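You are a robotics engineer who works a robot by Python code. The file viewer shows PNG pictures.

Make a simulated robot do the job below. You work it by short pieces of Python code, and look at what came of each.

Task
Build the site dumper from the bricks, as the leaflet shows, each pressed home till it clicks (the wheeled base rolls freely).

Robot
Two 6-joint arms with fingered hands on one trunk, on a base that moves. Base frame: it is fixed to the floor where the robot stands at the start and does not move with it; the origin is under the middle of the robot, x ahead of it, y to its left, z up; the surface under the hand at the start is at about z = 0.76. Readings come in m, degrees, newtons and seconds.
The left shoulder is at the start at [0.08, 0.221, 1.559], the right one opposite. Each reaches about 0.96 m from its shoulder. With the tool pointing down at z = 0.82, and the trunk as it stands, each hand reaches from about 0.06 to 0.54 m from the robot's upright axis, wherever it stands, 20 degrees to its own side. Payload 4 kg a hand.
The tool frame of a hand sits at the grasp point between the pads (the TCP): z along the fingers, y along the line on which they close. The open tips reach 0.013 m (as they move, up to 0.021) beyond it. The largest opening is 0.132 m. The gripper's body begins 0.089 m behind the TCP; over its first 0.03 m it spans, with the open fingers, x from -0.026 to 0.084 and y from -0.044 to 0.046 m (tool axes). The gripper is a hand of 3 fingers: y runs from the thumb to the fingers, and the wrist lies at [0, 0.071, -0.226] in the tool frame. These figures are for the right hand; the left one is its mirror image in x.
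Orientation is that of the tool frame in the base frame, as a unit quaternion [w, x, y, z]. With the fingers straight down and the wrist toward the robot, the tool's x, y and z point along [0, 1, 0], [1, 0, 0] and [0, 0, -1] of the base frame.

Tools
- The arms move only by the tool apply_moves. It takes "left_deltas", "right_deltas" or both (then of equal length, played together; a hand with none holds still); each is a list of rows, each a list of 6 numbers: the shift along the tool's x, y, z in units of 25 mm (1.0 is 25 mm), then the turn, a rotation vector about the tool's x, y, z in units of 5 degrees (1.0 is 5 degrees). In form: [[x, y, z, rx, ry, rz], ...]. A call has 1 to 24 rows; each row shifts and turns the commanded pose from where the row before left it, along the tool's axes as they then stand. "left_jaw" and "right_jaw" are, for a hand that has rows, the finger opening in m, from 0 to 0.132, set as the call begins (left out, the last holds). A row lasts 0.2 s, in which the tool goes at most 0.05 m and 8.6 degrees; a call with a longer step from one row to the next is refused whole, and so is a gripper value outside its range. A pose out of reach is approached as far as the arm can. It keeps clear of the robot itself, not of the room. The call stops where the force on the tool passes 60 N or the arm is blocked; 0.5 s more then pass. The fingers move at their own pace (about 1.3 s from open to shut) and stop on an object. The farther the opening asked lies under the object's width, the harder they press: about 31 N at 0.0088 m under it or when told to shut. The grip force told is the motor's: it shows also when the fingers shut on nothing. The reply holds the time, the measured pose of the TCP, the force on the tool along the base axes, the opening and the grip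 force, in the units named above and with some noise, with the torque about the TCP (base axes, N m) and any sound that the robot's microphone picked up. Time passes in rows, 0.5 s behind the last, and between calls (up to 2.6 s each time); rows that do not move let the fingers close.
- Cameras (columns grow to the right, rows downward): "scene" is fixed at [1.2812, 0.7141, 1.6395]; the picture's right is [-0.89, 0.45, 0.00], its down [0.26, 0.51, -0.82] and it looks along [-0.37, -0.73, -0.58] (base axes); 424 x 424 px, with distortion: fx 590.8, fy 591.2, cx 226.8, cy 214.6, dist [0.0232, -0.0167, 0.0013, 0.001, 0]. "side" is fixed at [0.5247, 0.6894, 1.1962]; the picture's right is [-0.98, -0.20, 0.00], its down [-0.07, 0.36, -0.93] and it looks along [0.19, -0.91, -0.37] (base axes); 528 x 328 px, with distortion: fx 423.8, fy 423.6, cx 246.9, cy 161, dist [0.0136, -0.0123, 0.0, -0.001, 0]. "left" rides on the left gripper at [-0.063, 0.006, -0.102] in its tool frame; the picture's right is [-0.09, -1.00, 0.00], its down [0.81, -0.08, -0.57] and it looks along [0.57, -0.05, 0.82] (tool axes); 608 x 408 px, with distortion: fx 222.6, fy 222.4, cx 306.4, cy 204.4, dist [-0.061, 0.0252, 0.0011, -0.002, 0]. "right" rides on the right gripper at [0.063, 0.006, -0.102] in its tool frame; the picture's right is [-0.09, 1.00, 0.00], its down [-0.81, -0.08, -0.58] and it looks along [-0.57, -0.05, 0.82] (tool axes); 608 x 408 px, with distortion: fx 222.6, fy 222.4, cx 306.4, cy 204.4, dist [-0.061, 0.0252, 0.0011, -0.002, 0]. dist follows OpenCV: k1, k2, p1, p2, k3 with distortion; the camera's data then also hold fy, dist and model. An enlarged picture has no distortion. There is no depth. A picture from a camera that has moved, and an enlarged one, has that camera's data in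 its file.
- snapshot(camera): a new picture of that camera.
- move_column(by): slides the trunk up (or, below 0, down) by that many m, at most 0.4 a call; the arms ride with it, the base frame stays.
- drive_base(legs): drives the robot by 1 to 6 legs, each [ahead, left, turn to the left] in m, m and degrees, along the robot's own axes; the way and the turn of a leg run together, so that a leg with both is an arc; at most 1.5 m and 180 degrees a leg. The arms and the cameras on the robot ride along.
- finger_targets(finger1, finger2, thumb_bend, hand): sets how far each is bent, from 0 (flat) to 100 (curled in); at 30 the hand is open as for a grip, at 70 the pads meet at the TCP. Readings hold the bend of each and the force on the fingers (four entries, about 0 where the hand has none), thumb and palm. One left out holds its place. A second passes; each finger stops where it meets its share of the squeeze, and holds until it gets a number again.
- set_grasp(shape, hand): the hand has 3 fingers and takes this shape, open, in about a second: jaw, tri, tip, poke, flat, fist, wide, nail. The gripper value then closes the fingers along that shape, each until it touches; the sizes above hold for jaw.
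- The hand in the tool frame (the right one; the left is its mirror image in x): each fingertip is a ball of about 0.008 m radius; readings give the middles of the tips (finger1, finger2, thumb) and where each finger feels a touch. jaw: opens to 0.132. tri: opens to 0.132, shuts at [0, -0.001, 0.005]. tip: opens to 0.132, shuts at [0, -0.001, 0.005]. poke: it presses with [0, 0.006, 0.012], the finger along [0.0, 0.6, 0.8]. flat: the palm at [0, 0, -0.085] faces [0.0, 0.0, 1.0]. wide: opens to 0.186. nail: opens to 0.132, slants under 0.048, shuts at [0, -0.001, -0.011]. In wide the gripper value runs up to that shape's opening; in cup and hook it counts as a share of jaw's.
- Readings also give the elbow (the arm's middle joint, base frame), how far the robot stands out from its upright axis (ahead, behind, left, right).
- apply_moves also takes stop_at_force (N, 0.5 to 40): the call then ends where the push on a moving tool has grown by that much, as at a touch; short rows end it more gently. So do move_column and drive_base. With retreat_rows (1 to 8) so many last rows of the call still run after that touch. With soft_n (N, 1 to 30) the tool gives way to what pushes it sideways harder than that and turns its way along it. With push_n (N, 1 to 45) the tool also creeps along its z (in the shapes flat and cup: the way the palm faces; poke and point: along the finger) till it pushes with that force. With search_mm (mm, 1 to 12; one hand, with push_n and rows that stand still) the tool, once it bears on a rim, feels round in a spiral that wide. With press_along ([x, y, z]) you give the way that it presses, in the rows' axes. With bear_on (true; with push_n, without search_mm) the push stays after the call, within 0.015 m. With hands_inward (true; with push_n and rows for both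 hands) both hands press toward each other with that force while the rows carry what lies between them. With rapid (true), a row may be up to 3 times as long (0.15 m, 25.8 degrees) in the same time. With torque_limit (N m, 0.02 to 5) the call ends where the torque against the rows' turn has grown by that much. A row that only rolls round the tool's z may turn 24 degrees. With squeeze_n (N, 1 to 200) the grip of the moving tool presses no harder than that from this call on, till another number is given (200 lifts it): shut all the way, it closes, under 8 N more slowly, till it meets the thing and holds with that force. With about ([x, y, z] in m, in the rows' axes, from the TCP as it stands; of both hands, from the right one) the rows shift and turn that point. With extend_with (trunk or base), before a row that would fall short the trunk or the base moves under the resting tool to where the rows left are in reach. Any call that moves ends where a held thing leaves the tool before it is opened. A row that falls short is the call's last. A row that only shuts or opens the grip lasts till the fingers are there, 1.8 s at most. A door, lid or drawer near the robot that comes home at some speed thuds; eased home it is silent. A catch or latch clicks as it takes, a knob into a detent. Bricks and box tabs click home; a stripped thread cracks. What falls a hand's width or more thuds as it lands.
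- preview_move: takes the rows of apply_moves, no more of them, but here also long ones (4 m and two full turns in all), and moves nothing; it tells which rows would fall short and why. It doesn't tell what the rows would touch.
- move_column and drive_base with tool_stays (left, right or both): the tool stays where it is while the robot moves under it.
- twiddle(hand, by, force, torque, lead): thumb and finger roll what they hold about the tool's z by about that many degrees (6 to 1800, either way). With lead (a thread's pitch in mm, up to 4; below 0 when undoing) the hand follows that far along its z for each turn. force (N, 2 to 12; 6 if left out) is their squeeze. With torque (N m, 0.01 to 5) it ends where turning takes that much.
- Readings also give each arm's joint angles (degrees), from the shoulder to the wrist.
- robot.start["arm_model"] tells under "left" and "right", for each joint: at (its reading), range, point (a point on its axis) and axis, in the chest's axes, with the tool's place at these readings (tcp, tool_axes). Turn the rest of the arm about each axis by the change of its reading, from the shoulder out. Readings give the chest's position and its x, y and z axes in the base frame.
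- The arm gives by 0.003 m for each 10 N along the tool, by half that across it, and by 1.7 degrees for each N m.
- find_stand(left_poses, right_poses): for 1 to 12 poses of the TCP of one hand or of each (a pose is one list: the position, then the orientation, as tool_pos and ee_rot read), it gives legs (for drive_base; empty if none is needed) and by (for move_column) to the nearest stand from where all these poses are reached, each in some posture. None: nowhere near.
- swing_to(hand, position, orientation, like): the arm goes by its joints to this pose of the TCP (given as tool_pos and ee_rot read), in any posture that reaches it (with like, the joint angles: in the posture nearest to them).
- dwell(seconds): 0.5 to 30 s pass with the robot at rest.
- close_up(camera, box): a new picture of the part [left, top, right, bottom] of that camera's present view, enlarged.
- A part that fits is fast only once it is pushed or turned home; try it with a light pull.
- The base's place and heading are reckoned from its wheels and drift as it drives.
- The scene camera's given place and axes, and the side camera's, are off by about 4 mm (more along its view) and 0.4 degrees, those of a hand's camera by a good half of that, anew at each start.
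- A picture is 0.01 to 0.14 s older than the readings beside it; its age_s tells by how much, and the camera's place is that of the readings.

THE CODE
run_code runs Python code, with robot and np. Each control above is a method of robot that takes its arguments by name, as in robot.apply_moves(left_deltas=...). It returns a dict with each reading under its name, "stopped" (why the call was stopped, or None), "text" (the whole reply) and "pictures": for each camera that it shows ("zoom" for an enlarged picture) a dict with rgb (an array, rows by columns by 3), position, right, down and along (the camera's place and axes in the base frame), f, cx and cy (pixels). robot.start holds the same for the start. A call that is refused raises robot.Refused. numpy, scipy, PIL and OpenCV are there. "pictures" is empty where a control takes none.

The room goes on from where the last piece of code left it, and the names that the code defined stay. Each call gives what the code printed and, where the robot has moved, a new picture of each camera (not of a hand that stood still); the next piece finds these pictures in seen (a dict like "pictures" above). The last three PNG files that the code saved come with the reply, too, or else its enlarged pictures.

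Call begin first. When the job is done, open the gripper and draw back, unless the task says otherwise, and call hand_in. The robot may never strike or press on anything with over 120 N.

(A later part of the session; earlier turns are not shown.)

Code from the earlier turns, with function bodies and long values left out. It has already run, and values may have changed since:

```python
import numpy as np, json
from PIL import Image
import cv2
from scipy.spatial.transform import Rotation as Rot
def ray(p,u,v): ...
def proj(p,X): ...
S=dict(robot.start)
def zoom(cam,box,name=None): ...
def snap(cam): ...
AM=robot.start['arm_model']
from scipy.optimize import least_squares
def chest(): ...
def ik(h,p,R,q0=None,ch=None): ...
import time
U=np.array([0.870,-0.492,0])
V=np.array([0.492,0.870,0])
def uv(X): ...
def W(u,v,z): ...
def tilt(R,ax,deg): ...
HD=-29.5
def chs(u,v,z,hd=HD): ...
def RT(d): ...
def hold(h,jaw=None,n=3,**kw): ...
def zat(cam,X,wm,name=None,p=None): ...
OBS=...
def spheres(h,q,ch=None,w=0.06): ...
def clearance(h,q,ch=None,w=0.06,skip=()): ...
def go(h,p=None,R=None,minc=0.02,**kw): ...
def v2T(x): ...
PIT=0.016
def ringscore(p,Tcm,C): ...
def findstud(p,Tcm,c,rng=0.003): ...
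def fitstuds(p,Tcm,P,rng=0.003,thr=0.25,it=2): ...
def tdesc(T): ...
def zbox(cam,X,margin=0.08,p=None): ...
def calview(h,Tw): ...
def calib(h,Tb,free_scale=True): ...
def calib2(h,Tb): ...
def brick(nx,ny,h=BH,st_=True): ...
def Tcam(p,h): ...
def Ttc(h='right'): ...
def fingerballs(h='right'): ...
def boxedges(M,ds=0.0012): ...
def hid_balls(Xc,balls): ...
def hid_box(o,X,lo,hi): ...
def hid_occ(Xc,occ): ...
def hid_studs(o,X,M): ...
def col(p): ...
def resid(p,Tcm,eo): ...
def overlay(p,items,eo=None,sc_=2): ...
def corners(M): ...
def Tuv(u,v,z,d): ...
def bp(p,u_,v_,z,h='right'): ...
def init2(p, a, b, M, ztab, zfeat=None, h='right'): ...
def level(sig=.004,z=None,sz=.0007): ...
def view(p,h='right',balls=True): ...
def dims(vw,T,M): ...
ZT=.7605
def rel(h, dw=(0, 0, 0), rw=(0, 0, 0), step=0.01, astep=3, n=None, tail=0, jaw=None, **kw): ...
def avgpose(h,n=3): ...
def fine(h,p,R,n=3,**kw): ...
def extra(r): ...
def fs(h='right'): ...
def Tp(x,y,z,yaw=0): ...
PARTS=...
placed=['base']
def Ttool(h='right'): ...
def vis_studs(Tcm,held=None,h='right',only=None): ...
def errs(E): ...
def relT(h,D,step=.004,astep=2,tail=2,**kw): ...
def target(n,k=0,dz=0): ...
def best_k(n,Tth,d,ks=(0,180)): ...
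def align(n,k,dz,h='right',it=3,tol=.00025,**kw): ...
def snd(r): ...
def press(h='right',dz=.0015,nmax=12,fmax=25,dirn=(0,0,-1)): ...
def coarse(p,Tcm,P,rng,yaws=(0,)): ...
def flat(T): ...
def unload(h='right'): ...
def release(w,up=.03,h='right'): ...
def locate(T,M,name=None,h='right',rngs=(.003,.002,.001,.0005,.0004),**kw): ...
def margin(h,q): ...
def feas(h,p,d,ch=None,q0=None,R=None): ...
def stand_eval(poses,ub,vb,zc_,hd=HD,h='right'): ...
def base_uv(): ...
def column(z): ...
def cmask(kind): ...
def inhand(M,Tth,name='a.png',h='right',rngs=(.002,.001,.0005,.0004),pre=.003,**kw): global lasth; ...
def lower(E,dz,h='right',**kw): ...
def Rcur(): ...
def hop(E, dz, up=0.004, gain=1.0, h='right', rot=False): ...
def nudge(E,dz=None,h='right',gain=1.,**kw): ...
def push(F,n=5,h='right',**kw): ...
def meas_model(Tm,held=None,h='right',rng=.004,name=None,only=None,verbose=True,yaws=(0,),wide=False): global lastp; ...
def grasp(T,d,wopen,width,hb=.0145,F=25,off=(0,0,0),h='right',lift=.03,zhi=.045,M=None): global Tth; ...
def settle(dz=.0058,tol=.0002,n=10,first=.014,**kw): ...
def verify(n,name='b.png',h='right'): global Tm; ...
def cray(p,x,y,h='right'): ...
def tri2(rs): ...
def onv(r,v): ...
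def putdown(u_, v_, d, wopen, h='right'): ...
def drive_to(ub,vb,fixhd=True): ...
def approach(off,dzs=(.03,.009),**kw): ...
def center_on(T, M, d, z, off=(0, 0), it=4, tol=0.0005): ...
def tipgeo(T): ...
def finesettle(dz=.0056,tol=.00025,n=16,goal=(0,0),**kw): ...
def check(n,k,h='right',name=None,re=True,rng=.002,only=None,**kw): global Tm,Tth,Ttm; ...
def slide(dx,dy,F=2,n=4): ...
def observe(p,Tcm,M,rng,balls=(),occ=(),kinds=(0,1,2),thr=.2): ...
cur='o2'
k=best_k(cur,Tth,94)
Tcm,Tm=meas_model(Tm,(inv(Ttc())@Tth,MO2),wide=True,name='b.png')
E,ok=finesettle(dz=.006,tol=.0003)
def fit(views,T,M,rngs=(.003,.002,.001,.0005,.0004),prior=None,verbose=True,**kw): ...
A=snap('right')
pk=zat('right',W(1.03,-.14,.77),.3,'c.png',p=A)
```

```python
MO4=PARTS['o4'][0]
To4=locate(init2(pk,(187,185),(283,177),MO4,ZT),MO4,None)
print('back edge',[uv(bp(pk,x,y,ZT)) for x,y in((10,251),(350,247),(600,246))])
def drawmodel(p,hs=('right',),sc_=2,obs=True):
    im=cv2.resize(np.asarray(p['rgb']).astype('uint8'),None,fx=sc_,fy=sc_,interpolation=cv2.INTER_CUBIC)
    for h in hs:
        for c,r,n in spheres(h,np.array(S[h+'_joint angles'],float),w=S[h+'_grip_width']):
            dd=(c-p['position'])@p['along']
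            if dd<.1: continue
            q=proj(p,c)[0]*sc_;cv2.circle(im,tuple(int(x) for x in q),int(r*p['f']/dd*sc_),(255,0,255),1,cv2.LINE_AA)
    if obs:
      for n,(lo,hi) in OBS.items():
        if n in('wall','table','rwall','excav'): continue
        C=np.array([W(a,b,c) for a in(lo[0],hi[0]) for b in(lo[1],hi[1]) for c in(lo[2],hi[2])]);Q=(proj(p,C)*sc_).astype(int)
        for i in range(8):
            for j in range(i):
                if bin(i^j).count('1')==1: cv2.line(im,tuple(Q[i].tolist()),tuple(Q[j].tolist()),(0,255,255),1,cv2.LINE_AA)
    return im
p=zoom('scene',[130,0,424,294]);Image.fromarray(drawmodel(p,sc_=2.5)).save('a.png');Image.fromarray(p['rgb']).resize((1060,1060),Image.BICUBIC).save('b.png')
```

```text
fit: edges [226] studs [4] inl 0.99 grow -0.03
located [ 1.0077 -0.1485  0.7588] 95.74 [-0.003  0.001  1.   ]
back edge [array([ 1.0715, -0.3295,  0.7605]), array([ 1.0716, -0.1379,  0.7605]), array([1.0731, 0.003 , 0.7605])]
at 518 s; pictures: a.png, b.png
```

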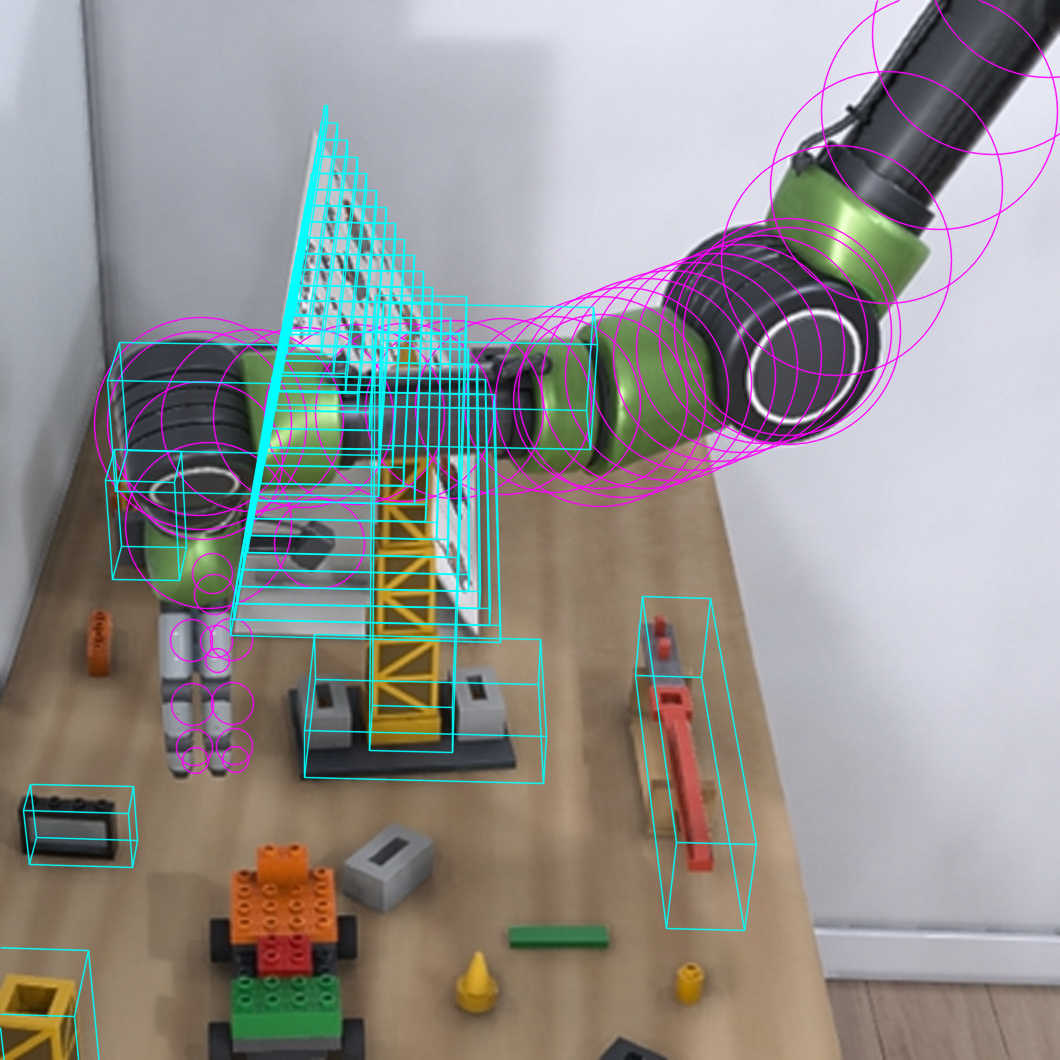

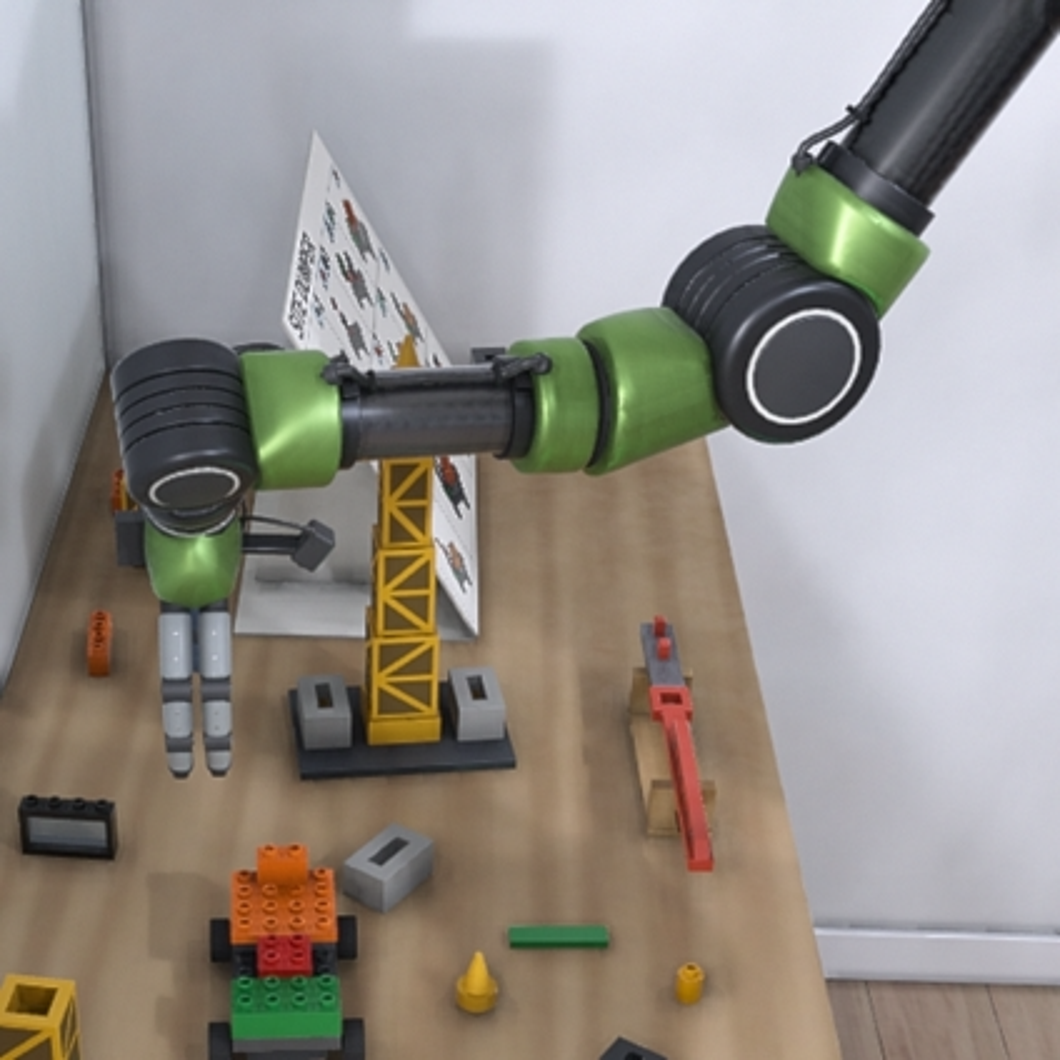

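```python
def fk_axes(h,q):
    m=AM[h];R=np.eye(3);t=np.zeros(3);pts=[];axs=[]
    for i in range(7):
        pt=np.array(m['point'][i]);a=np.array(m['axis'][i],float);pts.append(R@pt+t);axs.append(R@a)
        if np.linalg.norm(a)<.5: continue
        Ri=Rot.from_rotvec(a/np.linalg.norm(a)*np.radians(q[i]-m['at'][i])).as_matrix();t=R@(pt-Ri@pt)+t;R=R@Ri
    return R@np.array(m['tcp'])+t,R@np.array(m['tool_axes']).T,np.array(pts),np.array(axs)
def spheres(h,q,ch=None,w=0.06):
    c,C=ch if ch is not None else chest()
    p,R,pts,ax=fk_axes(h,q);p=C@p+c;R=C@R;pts=pts@C.T+c;ax=ax@C.T
    sg=1 if h=='right' else -1; out=[]
    for t in np.linspace(0,1,9): out.append((pts[1]+(pts[3]-pts[1])*t,.052,'upper'))
    for s in(-1,1): out+=[(pts[3]+s*.025*ax[3],.06,'elbow'),(pts[5]+s*.022*ax[5],.05,'wrist')]
    for t in(.5,.75,1): out.append((pts[3]+(pts[4]-pts[3])*t,.05,'cuff'))
    for t in np.linspace(0,.9,13): out.append((pts[4]+(pts[5]-pts[4])*t,.044 if t<.2 or t>.6 else .035,'fore'))
    T=lambda x,y,z:p+R@np.array([sg*x,y,z])
    out+=[(T(0,.04,-.188),.042,'flange'),(T(0,.01,-.15),.044,'palm'),(T(0,.016,-.11),.033,'palm'),(T(0,-.016,-.11),.033,'palm'),(T(-.028,0,-.128),.024,'box'),(T(.069,.006,-.11),.022,'cam'),(T(.045,.006,-.125),.016,'cam')]
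    for x,s in((.012,1),(-.012,1),(0,-1)):
        out+=[(T(x,s*(w/2+.008),.005),.008,'tip'),(T(x,s*(w*.43+(.027 if s>0 else .02)),-.006 if s>0 else -.016),.011,'dip'),(T(x,s*(w*.28+(.047 if s>0 else .04)),-.04),.013,'pip'),(T(x,s*(w*.14+.039),-.07),.014,'prox')]
    return out
for k_ in list(OBS):
    if k_.startswith(('leaf','jib','tower')) and k_!='jib2': del OBS[k_]
for j in range(18):
    z0=.76+.015*j;OBS['leaf%d'%j]=([.708+.577*(z0-.76),-.58,z0],[max(.915-.35*(z0-.76),.722+.577*(z0-.76)),-.183,z0+.015])
for j in range(10):
    u0=.665+.031*j;vc=-.068+.154*(u0+.015-.67);hw=.022 if j<2 else .013;OBS['jibs%d'%j]=([u0,vc-hw,1.018],[u0+.031,vc+hw,1.058 if j<2 else 1.05])
OBS['tower']=([.748,-.08,.76],[.80,-.026,1.03]);OBS['cone']=([.762,-.065,1.03],[.786,-.041,1.078]);OBS['hook']=([.90,-.04,.98],[.93,-.02,1.02]);OBS['wall']=([1.076,-2,0],[1.3,2,3])
OBS['mast1']=([.962,-.315,.76],[1.014,-.262,.848])
def obsarr():
    global ON,OL,OH
    ON=[k[:4] if k.startswith(('leaf','jibs')) else k for k in OBS];OL=np.array([v[0] for v in OBS.values()],float);OH=np.array([v[1] for v in OBS.values()],float)
obsarr()
def clearance(h,q,ch=None,w=0.06,skip=()):
    sp=spheres(h,q,ch,w);C=np.array([s[0] for s in sp]);X=np.c_[C@U,C@V,C[:,2]];r=np.array([s[1] for s in sp])
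    D=np.linalg.norm(np.maximum(0,np.maximum(OL[None]-X[:,None],X[:,None]-OH[None])),axis=2)-r[:,None]
    D[np.array([s[2] in('tip','dip','pip') for s in sp]),ON.index('table')]=9
    best={}
    for j,n in enumerate(ON):
        if n in skip: continue
        i=D[:,j].argmin()
        if n not in best or D[i,j]<best[n][0]: best[n]=(round(float(D[i,j]),3),n,sp[i][2])
    return sorted(best.values())
pl=zoom('left',[0,30,330,251]);Image.fromarray(pl['rgb']).resize((1216,820),Image.BICUBIC).save('a.png');print(base_uv())
Image.fromarray(drawmodel(snap('side'),('right',),2,False)).save('b.png')
```

```text
(array([0.288 , 0.2544]), -28.7)
at 518 s; pictures: a.png, b.png
```

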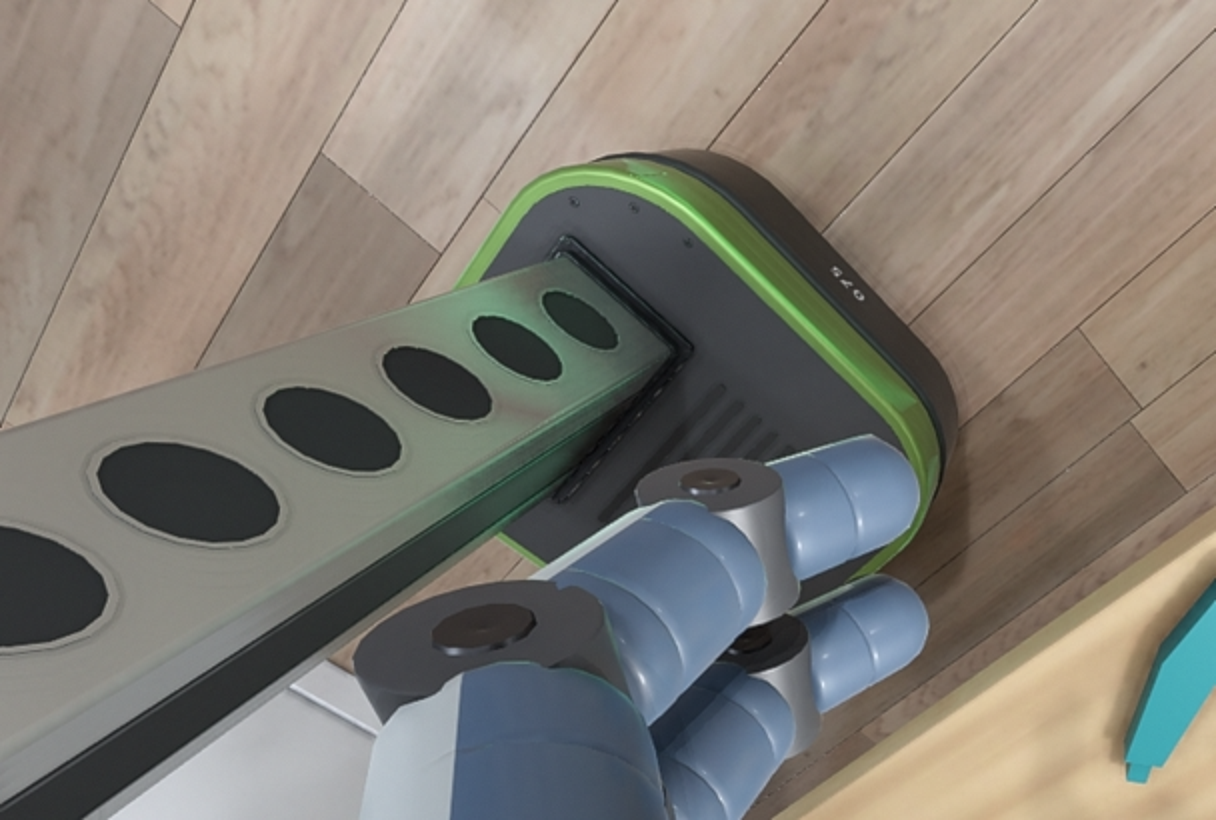

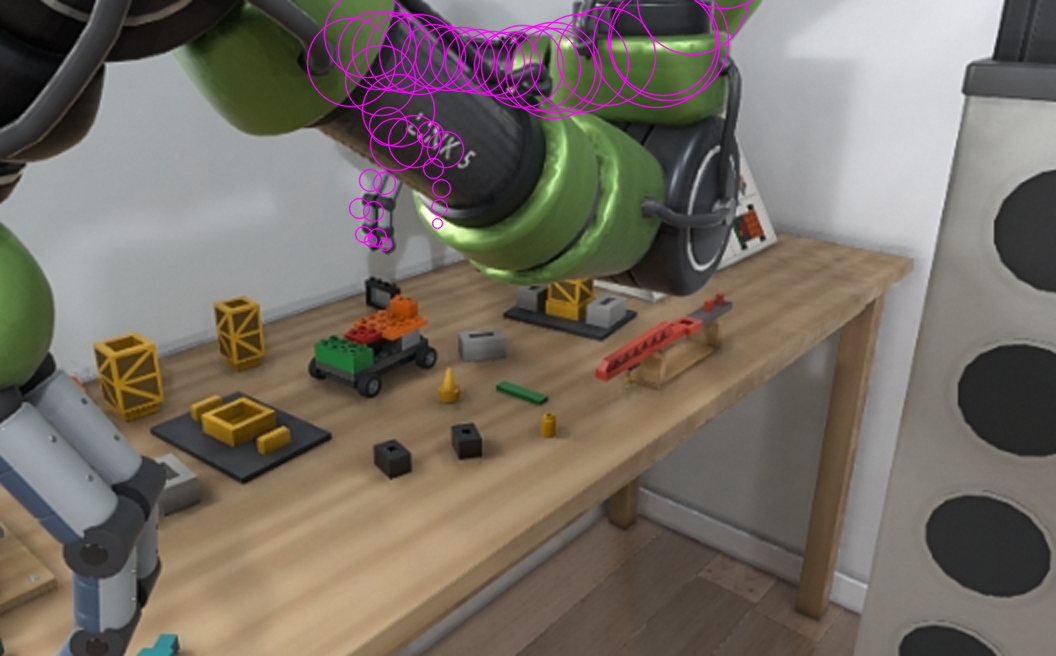

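```python
for z in(.25,.3,.35): print(z,uv(bp(pl,672/2,352/2,z,'left')),uv(bp(pl,562/2,492/2,z,'left')),uv(bp(pl,562/2,255/2,z,'left')))
def toolpose(T,mode,lean,pitch,hb=.0135,flip=False):
    # mode 'across' / 'ends'; lean: wrist toward the robot (deg); pitch: wrist toward +V (deg)
    dl=tdesc(T)[1]%180;d=dl+90 if mode=='across' else dl
    R=tilt(tilt(RT(d+180*flip),V,-lean),U,-pitch)
    return np.r_[T[:2,3],ZT+hb]-R@np.array([0,0,.0045]),R
def evalpose(h,p,R,ch,w,q0s):
    best=None
    for q0 in q0s:
        q,e=ik(h,p,R,q0,ch)
        if e<1e-3 and margin(h,q)>4 and q[3]>24:
            c=clearance(h,q,ch,w)
            if best is None or c[0][0]>best[0]: best=(c[0][0],q.round(0).astype(int).tolist(),c[:4])
    return best
Q0=[[-10,20,0,60,-15,-50,-150],[-10,30,0,40,-40,-70,-80]]
res=[];t=time.time()
for ub in(.40,.46):
  for vb in(-.12,-.06,0,.04,.08,.12):
    for z in(1.42,1.48,1.54):
      for lean in(0,8):
        for pitch in(-12,0,12):
          p,R=toolpose(To4,'across',lean,pitch);b=evalpose('right',p,R,chs(ub,vb,z),.03,Q0[:1])
          if b: res.append((b[0],ub,vb,z,lean,pitch,b[1],b[2]))
res.sort(reverse=True);print(time.time()-t)
for r_ in res[:10]: print(r_)
print(toolpose(To4,'across',8,12)[1][:,2]@U,toolpose(To4,'across',8,12)[1][:,2]@V)
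```

```text
0.25 [0.2202 0.3555 0.25  ] [0.2294 0.1211 0.25  ] [0.101  0.3535 0.25  ]
0.3 [0.227  0.3847 0.3   ] [0.2357 0.1639 0.3   ] [0.1148 0.3827 0.3   ]
0.35 [0.2338 0.4138 0.35  ] [0.242  0.2068 0.35  ] [0.1286 0.412  0.35  ]
12.483646154403687
(0.011, 0.4, 0, 1.54, 8, 12, [-14, 23, 0, 34, -56, -18, -129], [(0.011, 'hook', 'wrist'), (0.014, 'leaf', 'fore'), (0.014, 'wall', 'pip'), (0.018, 'jibs', 'wrist')])
(0.007, 0.46, 0, 1.54, 8, 12, [-16, 9, 0, 54, -44, -24, -140], [(0.007, 'hook', 'wrist'), (0.011, 'leaf', 'fore'), (0.014, 'jibs', 'wrist'), (0.014, 'wall', 'pip')])
(0.007, 0.4, 0.04, 1.54, 8, 12, [-9, 20, 0, 38, -46, -16, -142], [(0.007, 'hook', 'wrist'), (0.014, 'jibs', 'wrist'), (0.014, 'wall', 'pip'), (0.015, 'tower', 'fore')])
(0.005, 0.46, -0.06, 1.54, 0, 12, [-23, 18, 0, 43, -40, -32, -138], [(0.005, 'hook', 'wrist'), (0.006, 'leaf', 'fore'), (0.007, 'wall', 'pip'), (0.008, 'jibs', 'wrist')])
(0.004, 0.46, 0.04, 1.54, 8, 12, [-11, 7, 0, 56, -36, -21, -151], [(0.004, 'hook', 'wrist'), (0.011, 'jibs', 'wrist'), (0.014, 'tower', 'fore'), (0.014, 'wall', 'pip')])
(0.004, 0.46, -0.12, 1.54, 0, 12, [-30, 26, 0, 31, -48, -33, -124], [(0.004, 'leaf', 'fore'), (0.007, 'wall', 'pip'), (0.009, 'hook', 'wrist'), (0.012, 'jibs', 'wrist')])
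(0.003, 0.46, 0, 1.48, 8, 12, [-16, 4, 0, 72, -30, -34, -156], [(0.003, 'hook', 'wrist'), (0.009, 'leaf', 'fore'), (0.01, 'jibs', 'wrist'), (0.014, 'wall', 'pip')])
(0.003, 0.4, 0, 1.48, 8, 12, [-14, 14, 0, 59, -30, -30, -156], [(0.003, 'hook', 'wrist'), (0.01, 'jibs', 'wrist'), (0.012, 'leaf', 'fore'), (0.014, 'wall', 'pip')])
(0.003, 0.4, -0.06, 1.48, 8, 12, [-21, 18, 0, 53, -39, -33, -144], [(0.003, 'leaf', 'fore'), (0.006, 'hook', 'wrist'), (0.013, 'jibs', 'wrist'), (0.014, 'wall', 'pip')])
(0.002, 0.46, -0.06, 1.54, 8, 12, [-25, 13, 0, 48, -53, -28, -126], [(0.002, 'leaf', 'fore'), (0.012, 'hook', 'wrist'), (0.014, 'wall', 'pip'), (0.018, 'jibs', 'wrist')])
0.13910099061234832 -0.205781630754371
at 518 s; pictures: none, as the robot has not moved
```

```python
from scipy.optimize import minimize
def gpose(T,mode,flip,lean,pitch,tw,off,hb=.0135):
    dl=tdesc(T)[1]%180;d=(dl+90 if mode=='across' else dl)+180*flip+tw
    R=tilt(tilt(RT(d),V,-lean),U,-pitch);a=np.radians(HD+dl)
    return np.r_[T[:2,3]+off*np.array([np.cos(a),np.sin(a)]),ZT+hb]-R@np.array([0,0,.0045]),R
def search(T,h,mode,flip,bounds,w,q0,n=6,seed=0,wt={'leaf':.006,'wall':.008}):
    rs=np.random.RandomState(seed);lo,hi=np.array(bounds).T;out=[]
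    def ev(x,qq):
        x=np.clip(x,lo,hi);ch=chs(*x[:3]);p,R=gpose(T,mode,flip,*x[3:]);q,e=ik(h,p,R,qq,ch);c=clearance(h,q,ch,w,skip=('table',))
        s=min(v+wt.get(n_,0) for v,n_,_ in c)-e*3-.002*max(0,6-margin(h,q))-.002*max(0,28-q[3])-.002*max(0,18-abs(q[5]))
        return s,q,c,x
    for i in range(n):
        c0=[ev(lo+(hi-lo)*rs.rand(len(lo)),q0) for j in range(12)];s,q,c,x=max(c0,key=lambda a:a[0]);sig=.2
        for j in range(110):
            s2,q2,c2,x2=ev(x+(hi-lo)*sig*rs.randn(len(lo))*(rs.rand(len(lo))<.6),q)
            if s2>s: s,q,c,x=s2,q2,c2,x2
            sig=max(.03,sig*.98)
        out.append((round(s,3),x.round(3).tolist(),q.round(0).astype(int).tolist(),c[:4]))
    for o in sorted(out,reverse=True)[:2]: print(h,mode,flip,o)
    return sorted(out,reverse=True)
t=time.time()
B=[(.3,.49),(-.25,.3),(1.35,1.585),(-5,14),(-22,22),(-15,15),(-.014,.014)]
o1=search(To4,'right','across',0,B,.03,Q0[0],n=3)
Be=[(.3,.49),(-.25,.3),(1.35,1.585),(-15,15),(-6,6),(-8,8),(0,1e-6)]
o2=search(To4,'right','ends',1,Be,.075,[-10,30,0,40,40,-70,90],n=2)
o3=search(To4,'right','ends',0,Be,.075,Q0[1],n=1)
print(time.time()-t)
```

```text
right across 0 (0.02, [0.46, 0.024, 1.585, 8.385, 9.076, -9.873, -0.004], [-12, 16, 0, 34, -80, -18, -96], [(0.014, 'leaf', 'fore'), (0.014, 'wall', 'pip'), (0.02, 'jibs', 'wrist'), (0.023, 'tower', 'fore')])
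right across 0 (0.012, [0.444, -0.026, 1.432, 14.0, 13.43, -8.518, -0.011], [-21, 3, 0, 79, -44, -39, -139], [(0.006, 'leaf', 'fore'), (0.013, 'hook', 'wrist'), (0.013, 'tower', 'fore'), (0.018, 'wall', 'pip')])
right ends 1 (0.011, [0.49, -0.11, 1.576, 12.237, -2.361, 5.031, 0.0], [-14, 22, 0, 28, 55, -51, 53], [(0.003, 'wall', 'cam'), (0.005, 'leaf', 'fore'), (0.03, 'mast1', 'pip'), (0.1, 'hook', 'palm')])
right ends 1 (0.003, [0.436, -0.25, 1.479, 8.625, 4.403, -4.321, 0.0], [-30, 35, 0, 29, 40, -46, 92], [(-0.005, 'wall', 'cam'), (-0.002, 'leaf', 'fore'), (0.036, 'mast1', 'pip'), (0.087, 'hook', 'palm')])
right ends 0 (0.011, [0.34, -0.013, 1.35, -5.279, -5.187, 5.157, 0.0], [-12, 43, 0, 38, -34, -86, -86], [(0.005, 'wall', 'wrist'), (0.008, 'leaf', 'fore'), (0.011, 'jibs', 'wrist'), (0.021, 'tower', 'cuff')])
30.45966601371765
at 518 s; pictures: none, as the robot has not moved
```

```python
To3b=Tuv(1.028,-.39,ZT,95)
Be=[(.3,.49),(-.28,.2),(1.35,1.585),(-5,22),(-6,6),(-8,8),(0,1e-6)]
o4=search(To3b,'right','ends',0,Be,.06,Q0[1],n=2)
B=[(.3,.49),(-.28,.2),(1.35,1.585),(-5,20),(-22,22),(-20,20),(-.008,.008)]
o5=search(To3b,'right','across',0,B,.028,Q0[0],n=2)
B=[(.25,.49),(0.0,.6),(1.2,1.585),(-5,14),(30,42),(-20,20),(0,.018)]
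o6=search(To4,'right','across',0,B,.03,[10,30,0,40,40,50,-150],n=3)
```

```text
right ends 0 (0.003, [0.49, -0.068, 1.51, 1.731, -5.618, -3.475, 0.0], [7, 17, 0, 52, -37, -67, -84], [(-0.002, 'leaf', 'fore'), (0.001, 'wall', 'box'), (0.003, 'mast1', 'pip'), (0.16, 'jibs', 'elbow')])
right ends 0 (0.001, [0.362, -0.078, 1.415, 1.258, -3.722, -5.67, 0.0], [4, 41, 0, 29, -38, -71, -80], [(-0.003, 'leaf', 'fore'), (-0.0, 'wall', 'wrist'), (0.001, 'mast1', 'pip'), (0.166, 'jibs', 'elbow')])
right across 0 (-0.004, [0.437, -0.076, 1.532, -3.365, 10.389, -19.723, 0.008], [3, 23, 0, 38, -36, -27, -145], [(-0.012, 'wall', 'pip'), (-0.009, 'leaf', 'fore'), (0.017, 'mast1', 'prox'), (0.179, 'jibs', 'elbow')])
right across 0 (-0.005, [0.446, -0.185, 1.535, -3.154, 9.194, -11.204, -0.008], [-7, 21, 0, 41, -32, -30, -147], [(-0.013, 'wall', 'pip'), (-0.009, 'leaf', 'fore'), (0.04, 'mast1', 'prox'), (0.244, 'jibs', 'wrist')])
right across 0 (0.025, [0.448, 0.399, 1.501, 14.0, 41.969, -20.0, 0.011], [25, 18, 0, 34, -157, -20, -59], [(0.022, 'wall', 'pip'), (0.025, 'hook', 'wrist'), (0.025, 'tower', 'wrist'), (0.042, 'jibs', 'fore')])
right across 0 (0.017, [0.468, 0.382, 1.509, -0.799, 41.743, -20.0, 0.016], [18, 21, 0, 31, -104, -25, -108], [(0.009, 'wall', 'pip'), (0.017, 'hook', 'wrist'), (0.03, 'jibs', 'wrist'), (0.064, 'leaf', 'dip')])
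at 518 s; pictures: none, as the robot has not moved
```

```python
import time
for c in ['scene','side','right']:
    p=snap(c)
    im=Image.fromarray(p['rgb']); im=im.resize((im.width*2,im.height*2),Image.LANCZOS); im.save(f'{c}_now.png')
```

```text
at 518 s; pictures: scene_now.png, side_now.png, right_now.png
```

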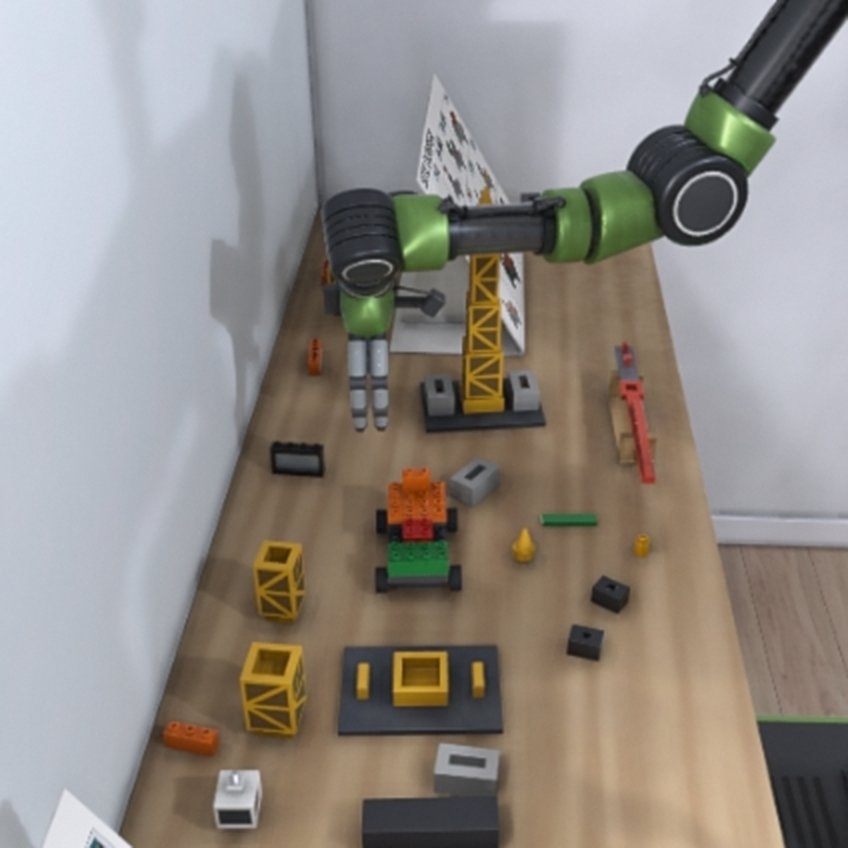

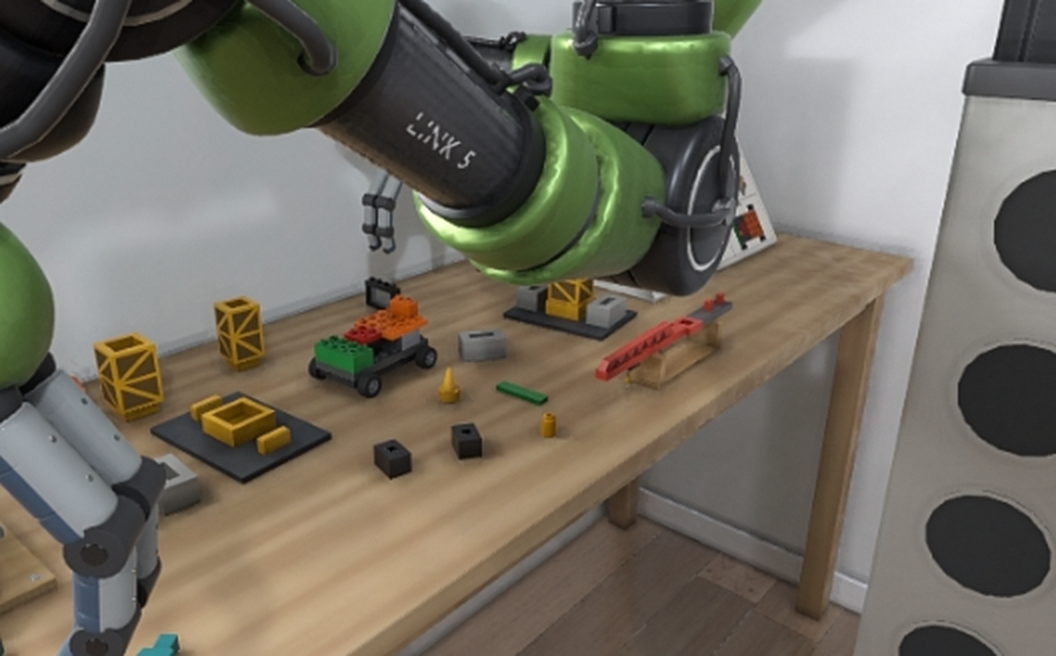

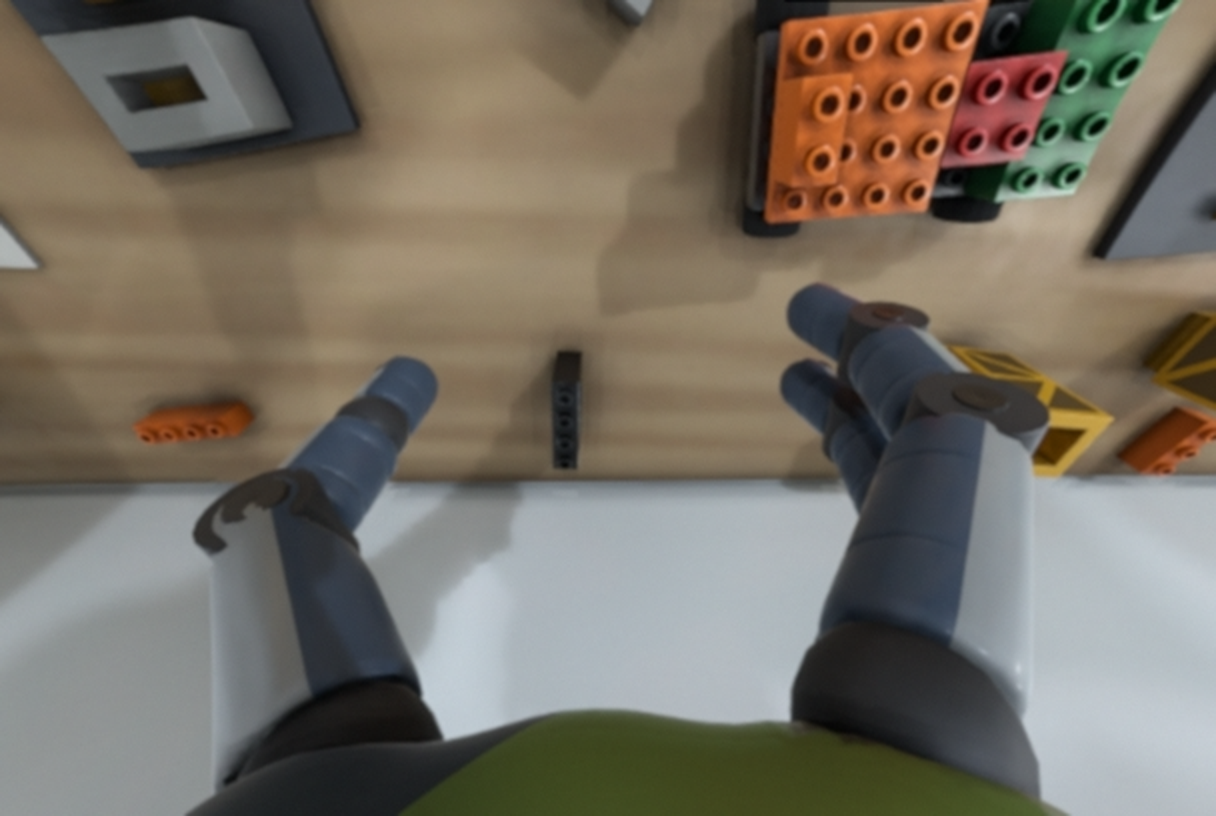

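```python
for k_,v_ in S.items():
    if k_ not in('text','pictures'): print(k_,v_)
p=snap('left');im=Image.fromarray(p['rgb']);im.resize((im.width*2,im.height*2),Image.LANCZOS).save('a.png')
print(uv(p['position']),p['along'])
```

```text
stopped None
clock 517.9
left_tool_pos [0.7357, 0.518, 1.0011]
left_ee_rot [0.0, 0.8, -0.601, 0.002]
left_contact_force [-0.5, -0.7, -0.4]
left_moment [0.02, 0.01, 0.02]
left_grip_width 0.0594
left_grasp_force 0.0
left_shape jaw
left_bend [52.0, 52.0, 52.0]
left_finger forces [0.0, 0.0, 0.0, 0.1, 0.0, 0.1]
left_fingertips [[-0.0119, 0.0381, 0.005], [0.0122, 0.0377, 0.0049], [0.0005, -0.0392, 0.0033]]
left_joint angles [96.0, -9.4, 0.0, 130.2, 30.3, -92.4, 138.0]
left_elbow [0.5477, 0.2103, 1.0865]
right_tool_pos [0.8464, -0.3298, 0.8998]
right_ee_rot [0.0, 0.214, 0.977, 0.002]
right_contact_force [0.2, -0.1, -0.7]
right_moment [-0.01, 0.01, 0.01]
right_grip_width 0.0989
right_grasp_force 0.1
right_shape jaw
right_bend [40.0, 40.0, 40.0]
right_finger forces [0.0, 0.0, 0.0, 0.0, 0.0, 0.1]
right_fingertips [[0.0114, 0.0572, 0.0044], [-0.012, 0.0578, 0.0044], [0.0004, -0.0594, 0.0043]]
right_joint angles [-16.9, 26.2, 0.0, 67.7, -39.3, -101.1, -82.6]
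right_elbow [0.5382, -0.1945, 1.14]
trunk travel left (down, up) [-0.714, 0.126]
robot x, y, heading [0.3761, 0.0797, -28.7]
stands out [0.651, 0.29, 0.625, 0.309]
chest position [0.3803, 0.0767, 1.4617]
chest axes [[0.8766, -0.4813, -0.0017], [0.4813, 0.8766, -0.0008], [0.0019, -0.0001, 1.0]]
arm_model {'left': {'at': [-27.36, 47.38, 0.0, 27.2, 18.33, -110.21, 28.15], 'range': [[-107.0, 107.0], [-66.0, 124.0], [0.0, 0.0], [2.0, 147.0], [-164.0, 164.0], [-115.0, 115.0], [-172.0, 172.0]], 'point': [[0.0761, 0.2237, 0.1035], [0.0763, 0.2235, -0.0001], [0.15, 0.1854, -0.076], [0.3447, 0.0845, -0.2252], [0.4296, 0.0406, -0.2906], [0.6289, -0.0626, -0.3518], [0.5841, -0.0627, -0.4056]], 'axis': [[-0.0024, 0.0017, 1.0], [-0.4596, -0.8881, 0.0005], [0.0, 0.0, 0.0], [-0.4596, -0.8881, 0.0005], [-0.8568, 0.4435, 0.2631], [-0.3627, -0.881, 0.3039], [0.64, 0.0015, 0.7684]], 'slides': [False, False, False, False, False, False, False], 'tcp': [0.559, -0.063, -0.5776], 'tool_axes': [[0.0002, 1.0, -0.0022], [1.0, -0.0002, 0.0036], [0.0036, -0.0022, -1.0]]}, 'right': {'at': [63.2, 10.76, 0.0, 80.82, -37.06, -108.06, -69.8], 'range': [[-107.0, 107.0], [-66.0, 124.0], [0.0, 0.0], [2.0, 147.0], [-164.0, 164.0], [-115.0, 115.0], [-172.0, 172.0]], 'point': [[0.0761, -0.2179, 0.1043], [0.0763, -0.2181, 0.0007], [0.0861, -0.2371, -0.1098], [0.1256, -0.3145, -0.3603], [0.1754, -0.4132, -0.3949], [0.2802, -0.6207, -0.3879], [0.2354, -0.6208, -0.4417]], 'axis': [[0.0024, -0.0017, -1.0], [-0.8926, -0.4508, -0.0013], [0.0, 0.0, 0.0], [-0.8926, -0.4508, -0.0013], [0.4506, -0.8922, 0.0303], [-0.7212, -0.3438, 0.6014], [-0.6399, -0.0019, -0.7685]], 'slides': [False, False, False, False, False, False, False], 'tcp': [0.2104, -0.6212, -0.6138], 'tool_axes': [[0.0001, 1.0, -0.0025], [1.0, -0.0001, 0.0038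], [0.0038, -0.0025, -1.0]]}}
left hand out of reach, approached as far as the arm can row 1 (row 1: joint 5 at its end (1 is at the shoulder); short by 0.018 m and 0.0 degrees)
left joints allow a turn about the tool's z of [40.0, -30.0]
right joints allow a turn about the tool's z of [30.0, -90.0]
left_mean force [-0.12, -0.25, 0.11]
right_mean force [-0.04, -0.43, -0.09]
right_touch [[0.0105, 0.0072, 0.0043], [-0.0117, 0.0085, 0.0034], [-0.0001, -0.0078, 0.0026]]
stopped in row 7 (right hand) the force on the tool changed by as much as was asked; the commanded pose now lies on the row's line, as far along as the tool got
heard click
stopped in row 4 (right hand) the force on the tool changed by as much as was asked; the commanded pose now lies on the row's line, as far along as the tool got
stopped in row 10 (right hand) the force on the tool changed by as much as was asked; the commanded pose now lies on the row's line, as far along as the tool got
stopped in row 2 (right hand) the held thing left the tool; the commanded pose is now the measured one
stopped in row 5 (right hand) the held thing left the tool; the commanded pose is now the measured one
right_still pressing with 12
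[0.3362 0.8529 1.1037] [ 0.2133 -0.5355 -0.8172]
at 518 s; pictures: a.png
```

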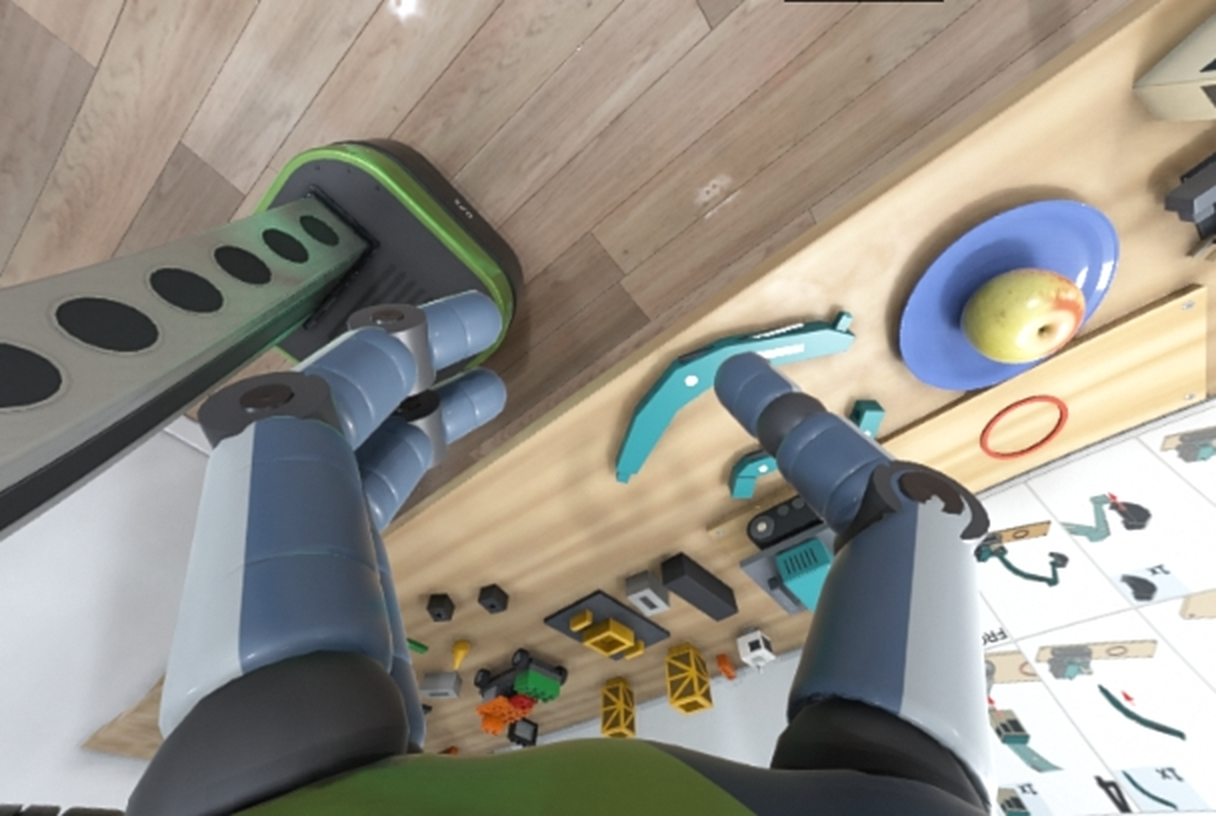

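```python
pl=p;ps=snap('side')
bx,by,hd=S['robot x, y, heading'];Rb=Rot.from_euler('z',hd,degrees=True).as_matrix()
def tob(X): return Rb.T@(np.array(X)-[bx,by,0])
def hline(p,pts):
    o=tob(p['position']);out=[]
    for x,y in pts:
        r_=ray(p,x,y); d=r_[1] if isinstance(r_,tuple) else r_
        d=Rb.T@d;out.append(np.degrees(np.arctan2(d[1],d[0])))
    return o,np.round(out,1)
print('rear-left',hline(pl,[(1,144),(75,128),(150,99)]))
print('front-left',hline(pl,[(1,248),(90,190),(184,124)]))
print('front-right',hline(pl,[(1,265),(90,208),(152,164)]))
print('side front-left',hline(ps,[(484,50),(460,180),(434,326)]))
print(base_uv())
z=zoom('left',[0,50,290,270],'a.png')
z=zoom('side',[300,0,528,328],'b.png')
```

```text
rear-left (array([0.0565, 0.5981, 1.1037]), array([-115.8, -115. , -116.2]))
front-left (array([0.0565, 0.5981, 1.1037]), array([-102. , -102.4, -103.7]))
front-right (array([0.0565, 0.5981, 1.1037]), array([-99.9, -99.4, -98.9]))
side front-left (array([-0.1624,  0.6062,  1.1962]), array([-78.3, -78.6, -79. ]))
(array([0.288 , 0.2544]), -28.7)
at 518 s; pictures: a.png, b.png
```

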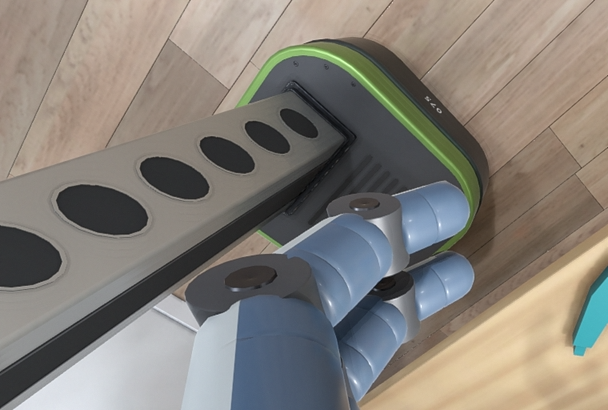

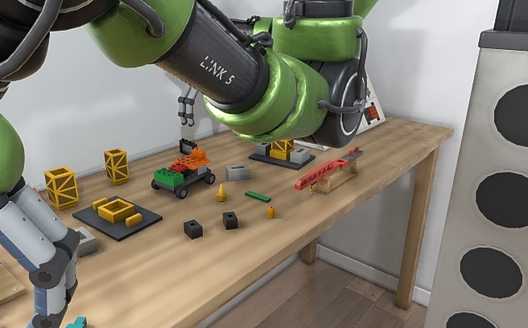

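```python
z1=zoom('scene',[125,75,196,146],'a.png')
z2=zoom('side',[290,200,488,323],'b.png')
z3=zoom('scene',[140,110,211,181],'c.png')
print(z1['rgb'].shape,z2['rgb'].shape)
```

```text
(424, 424, 3) (328, 528, 3)
at 518 s; pictures: a.png, b.png, c.png
```

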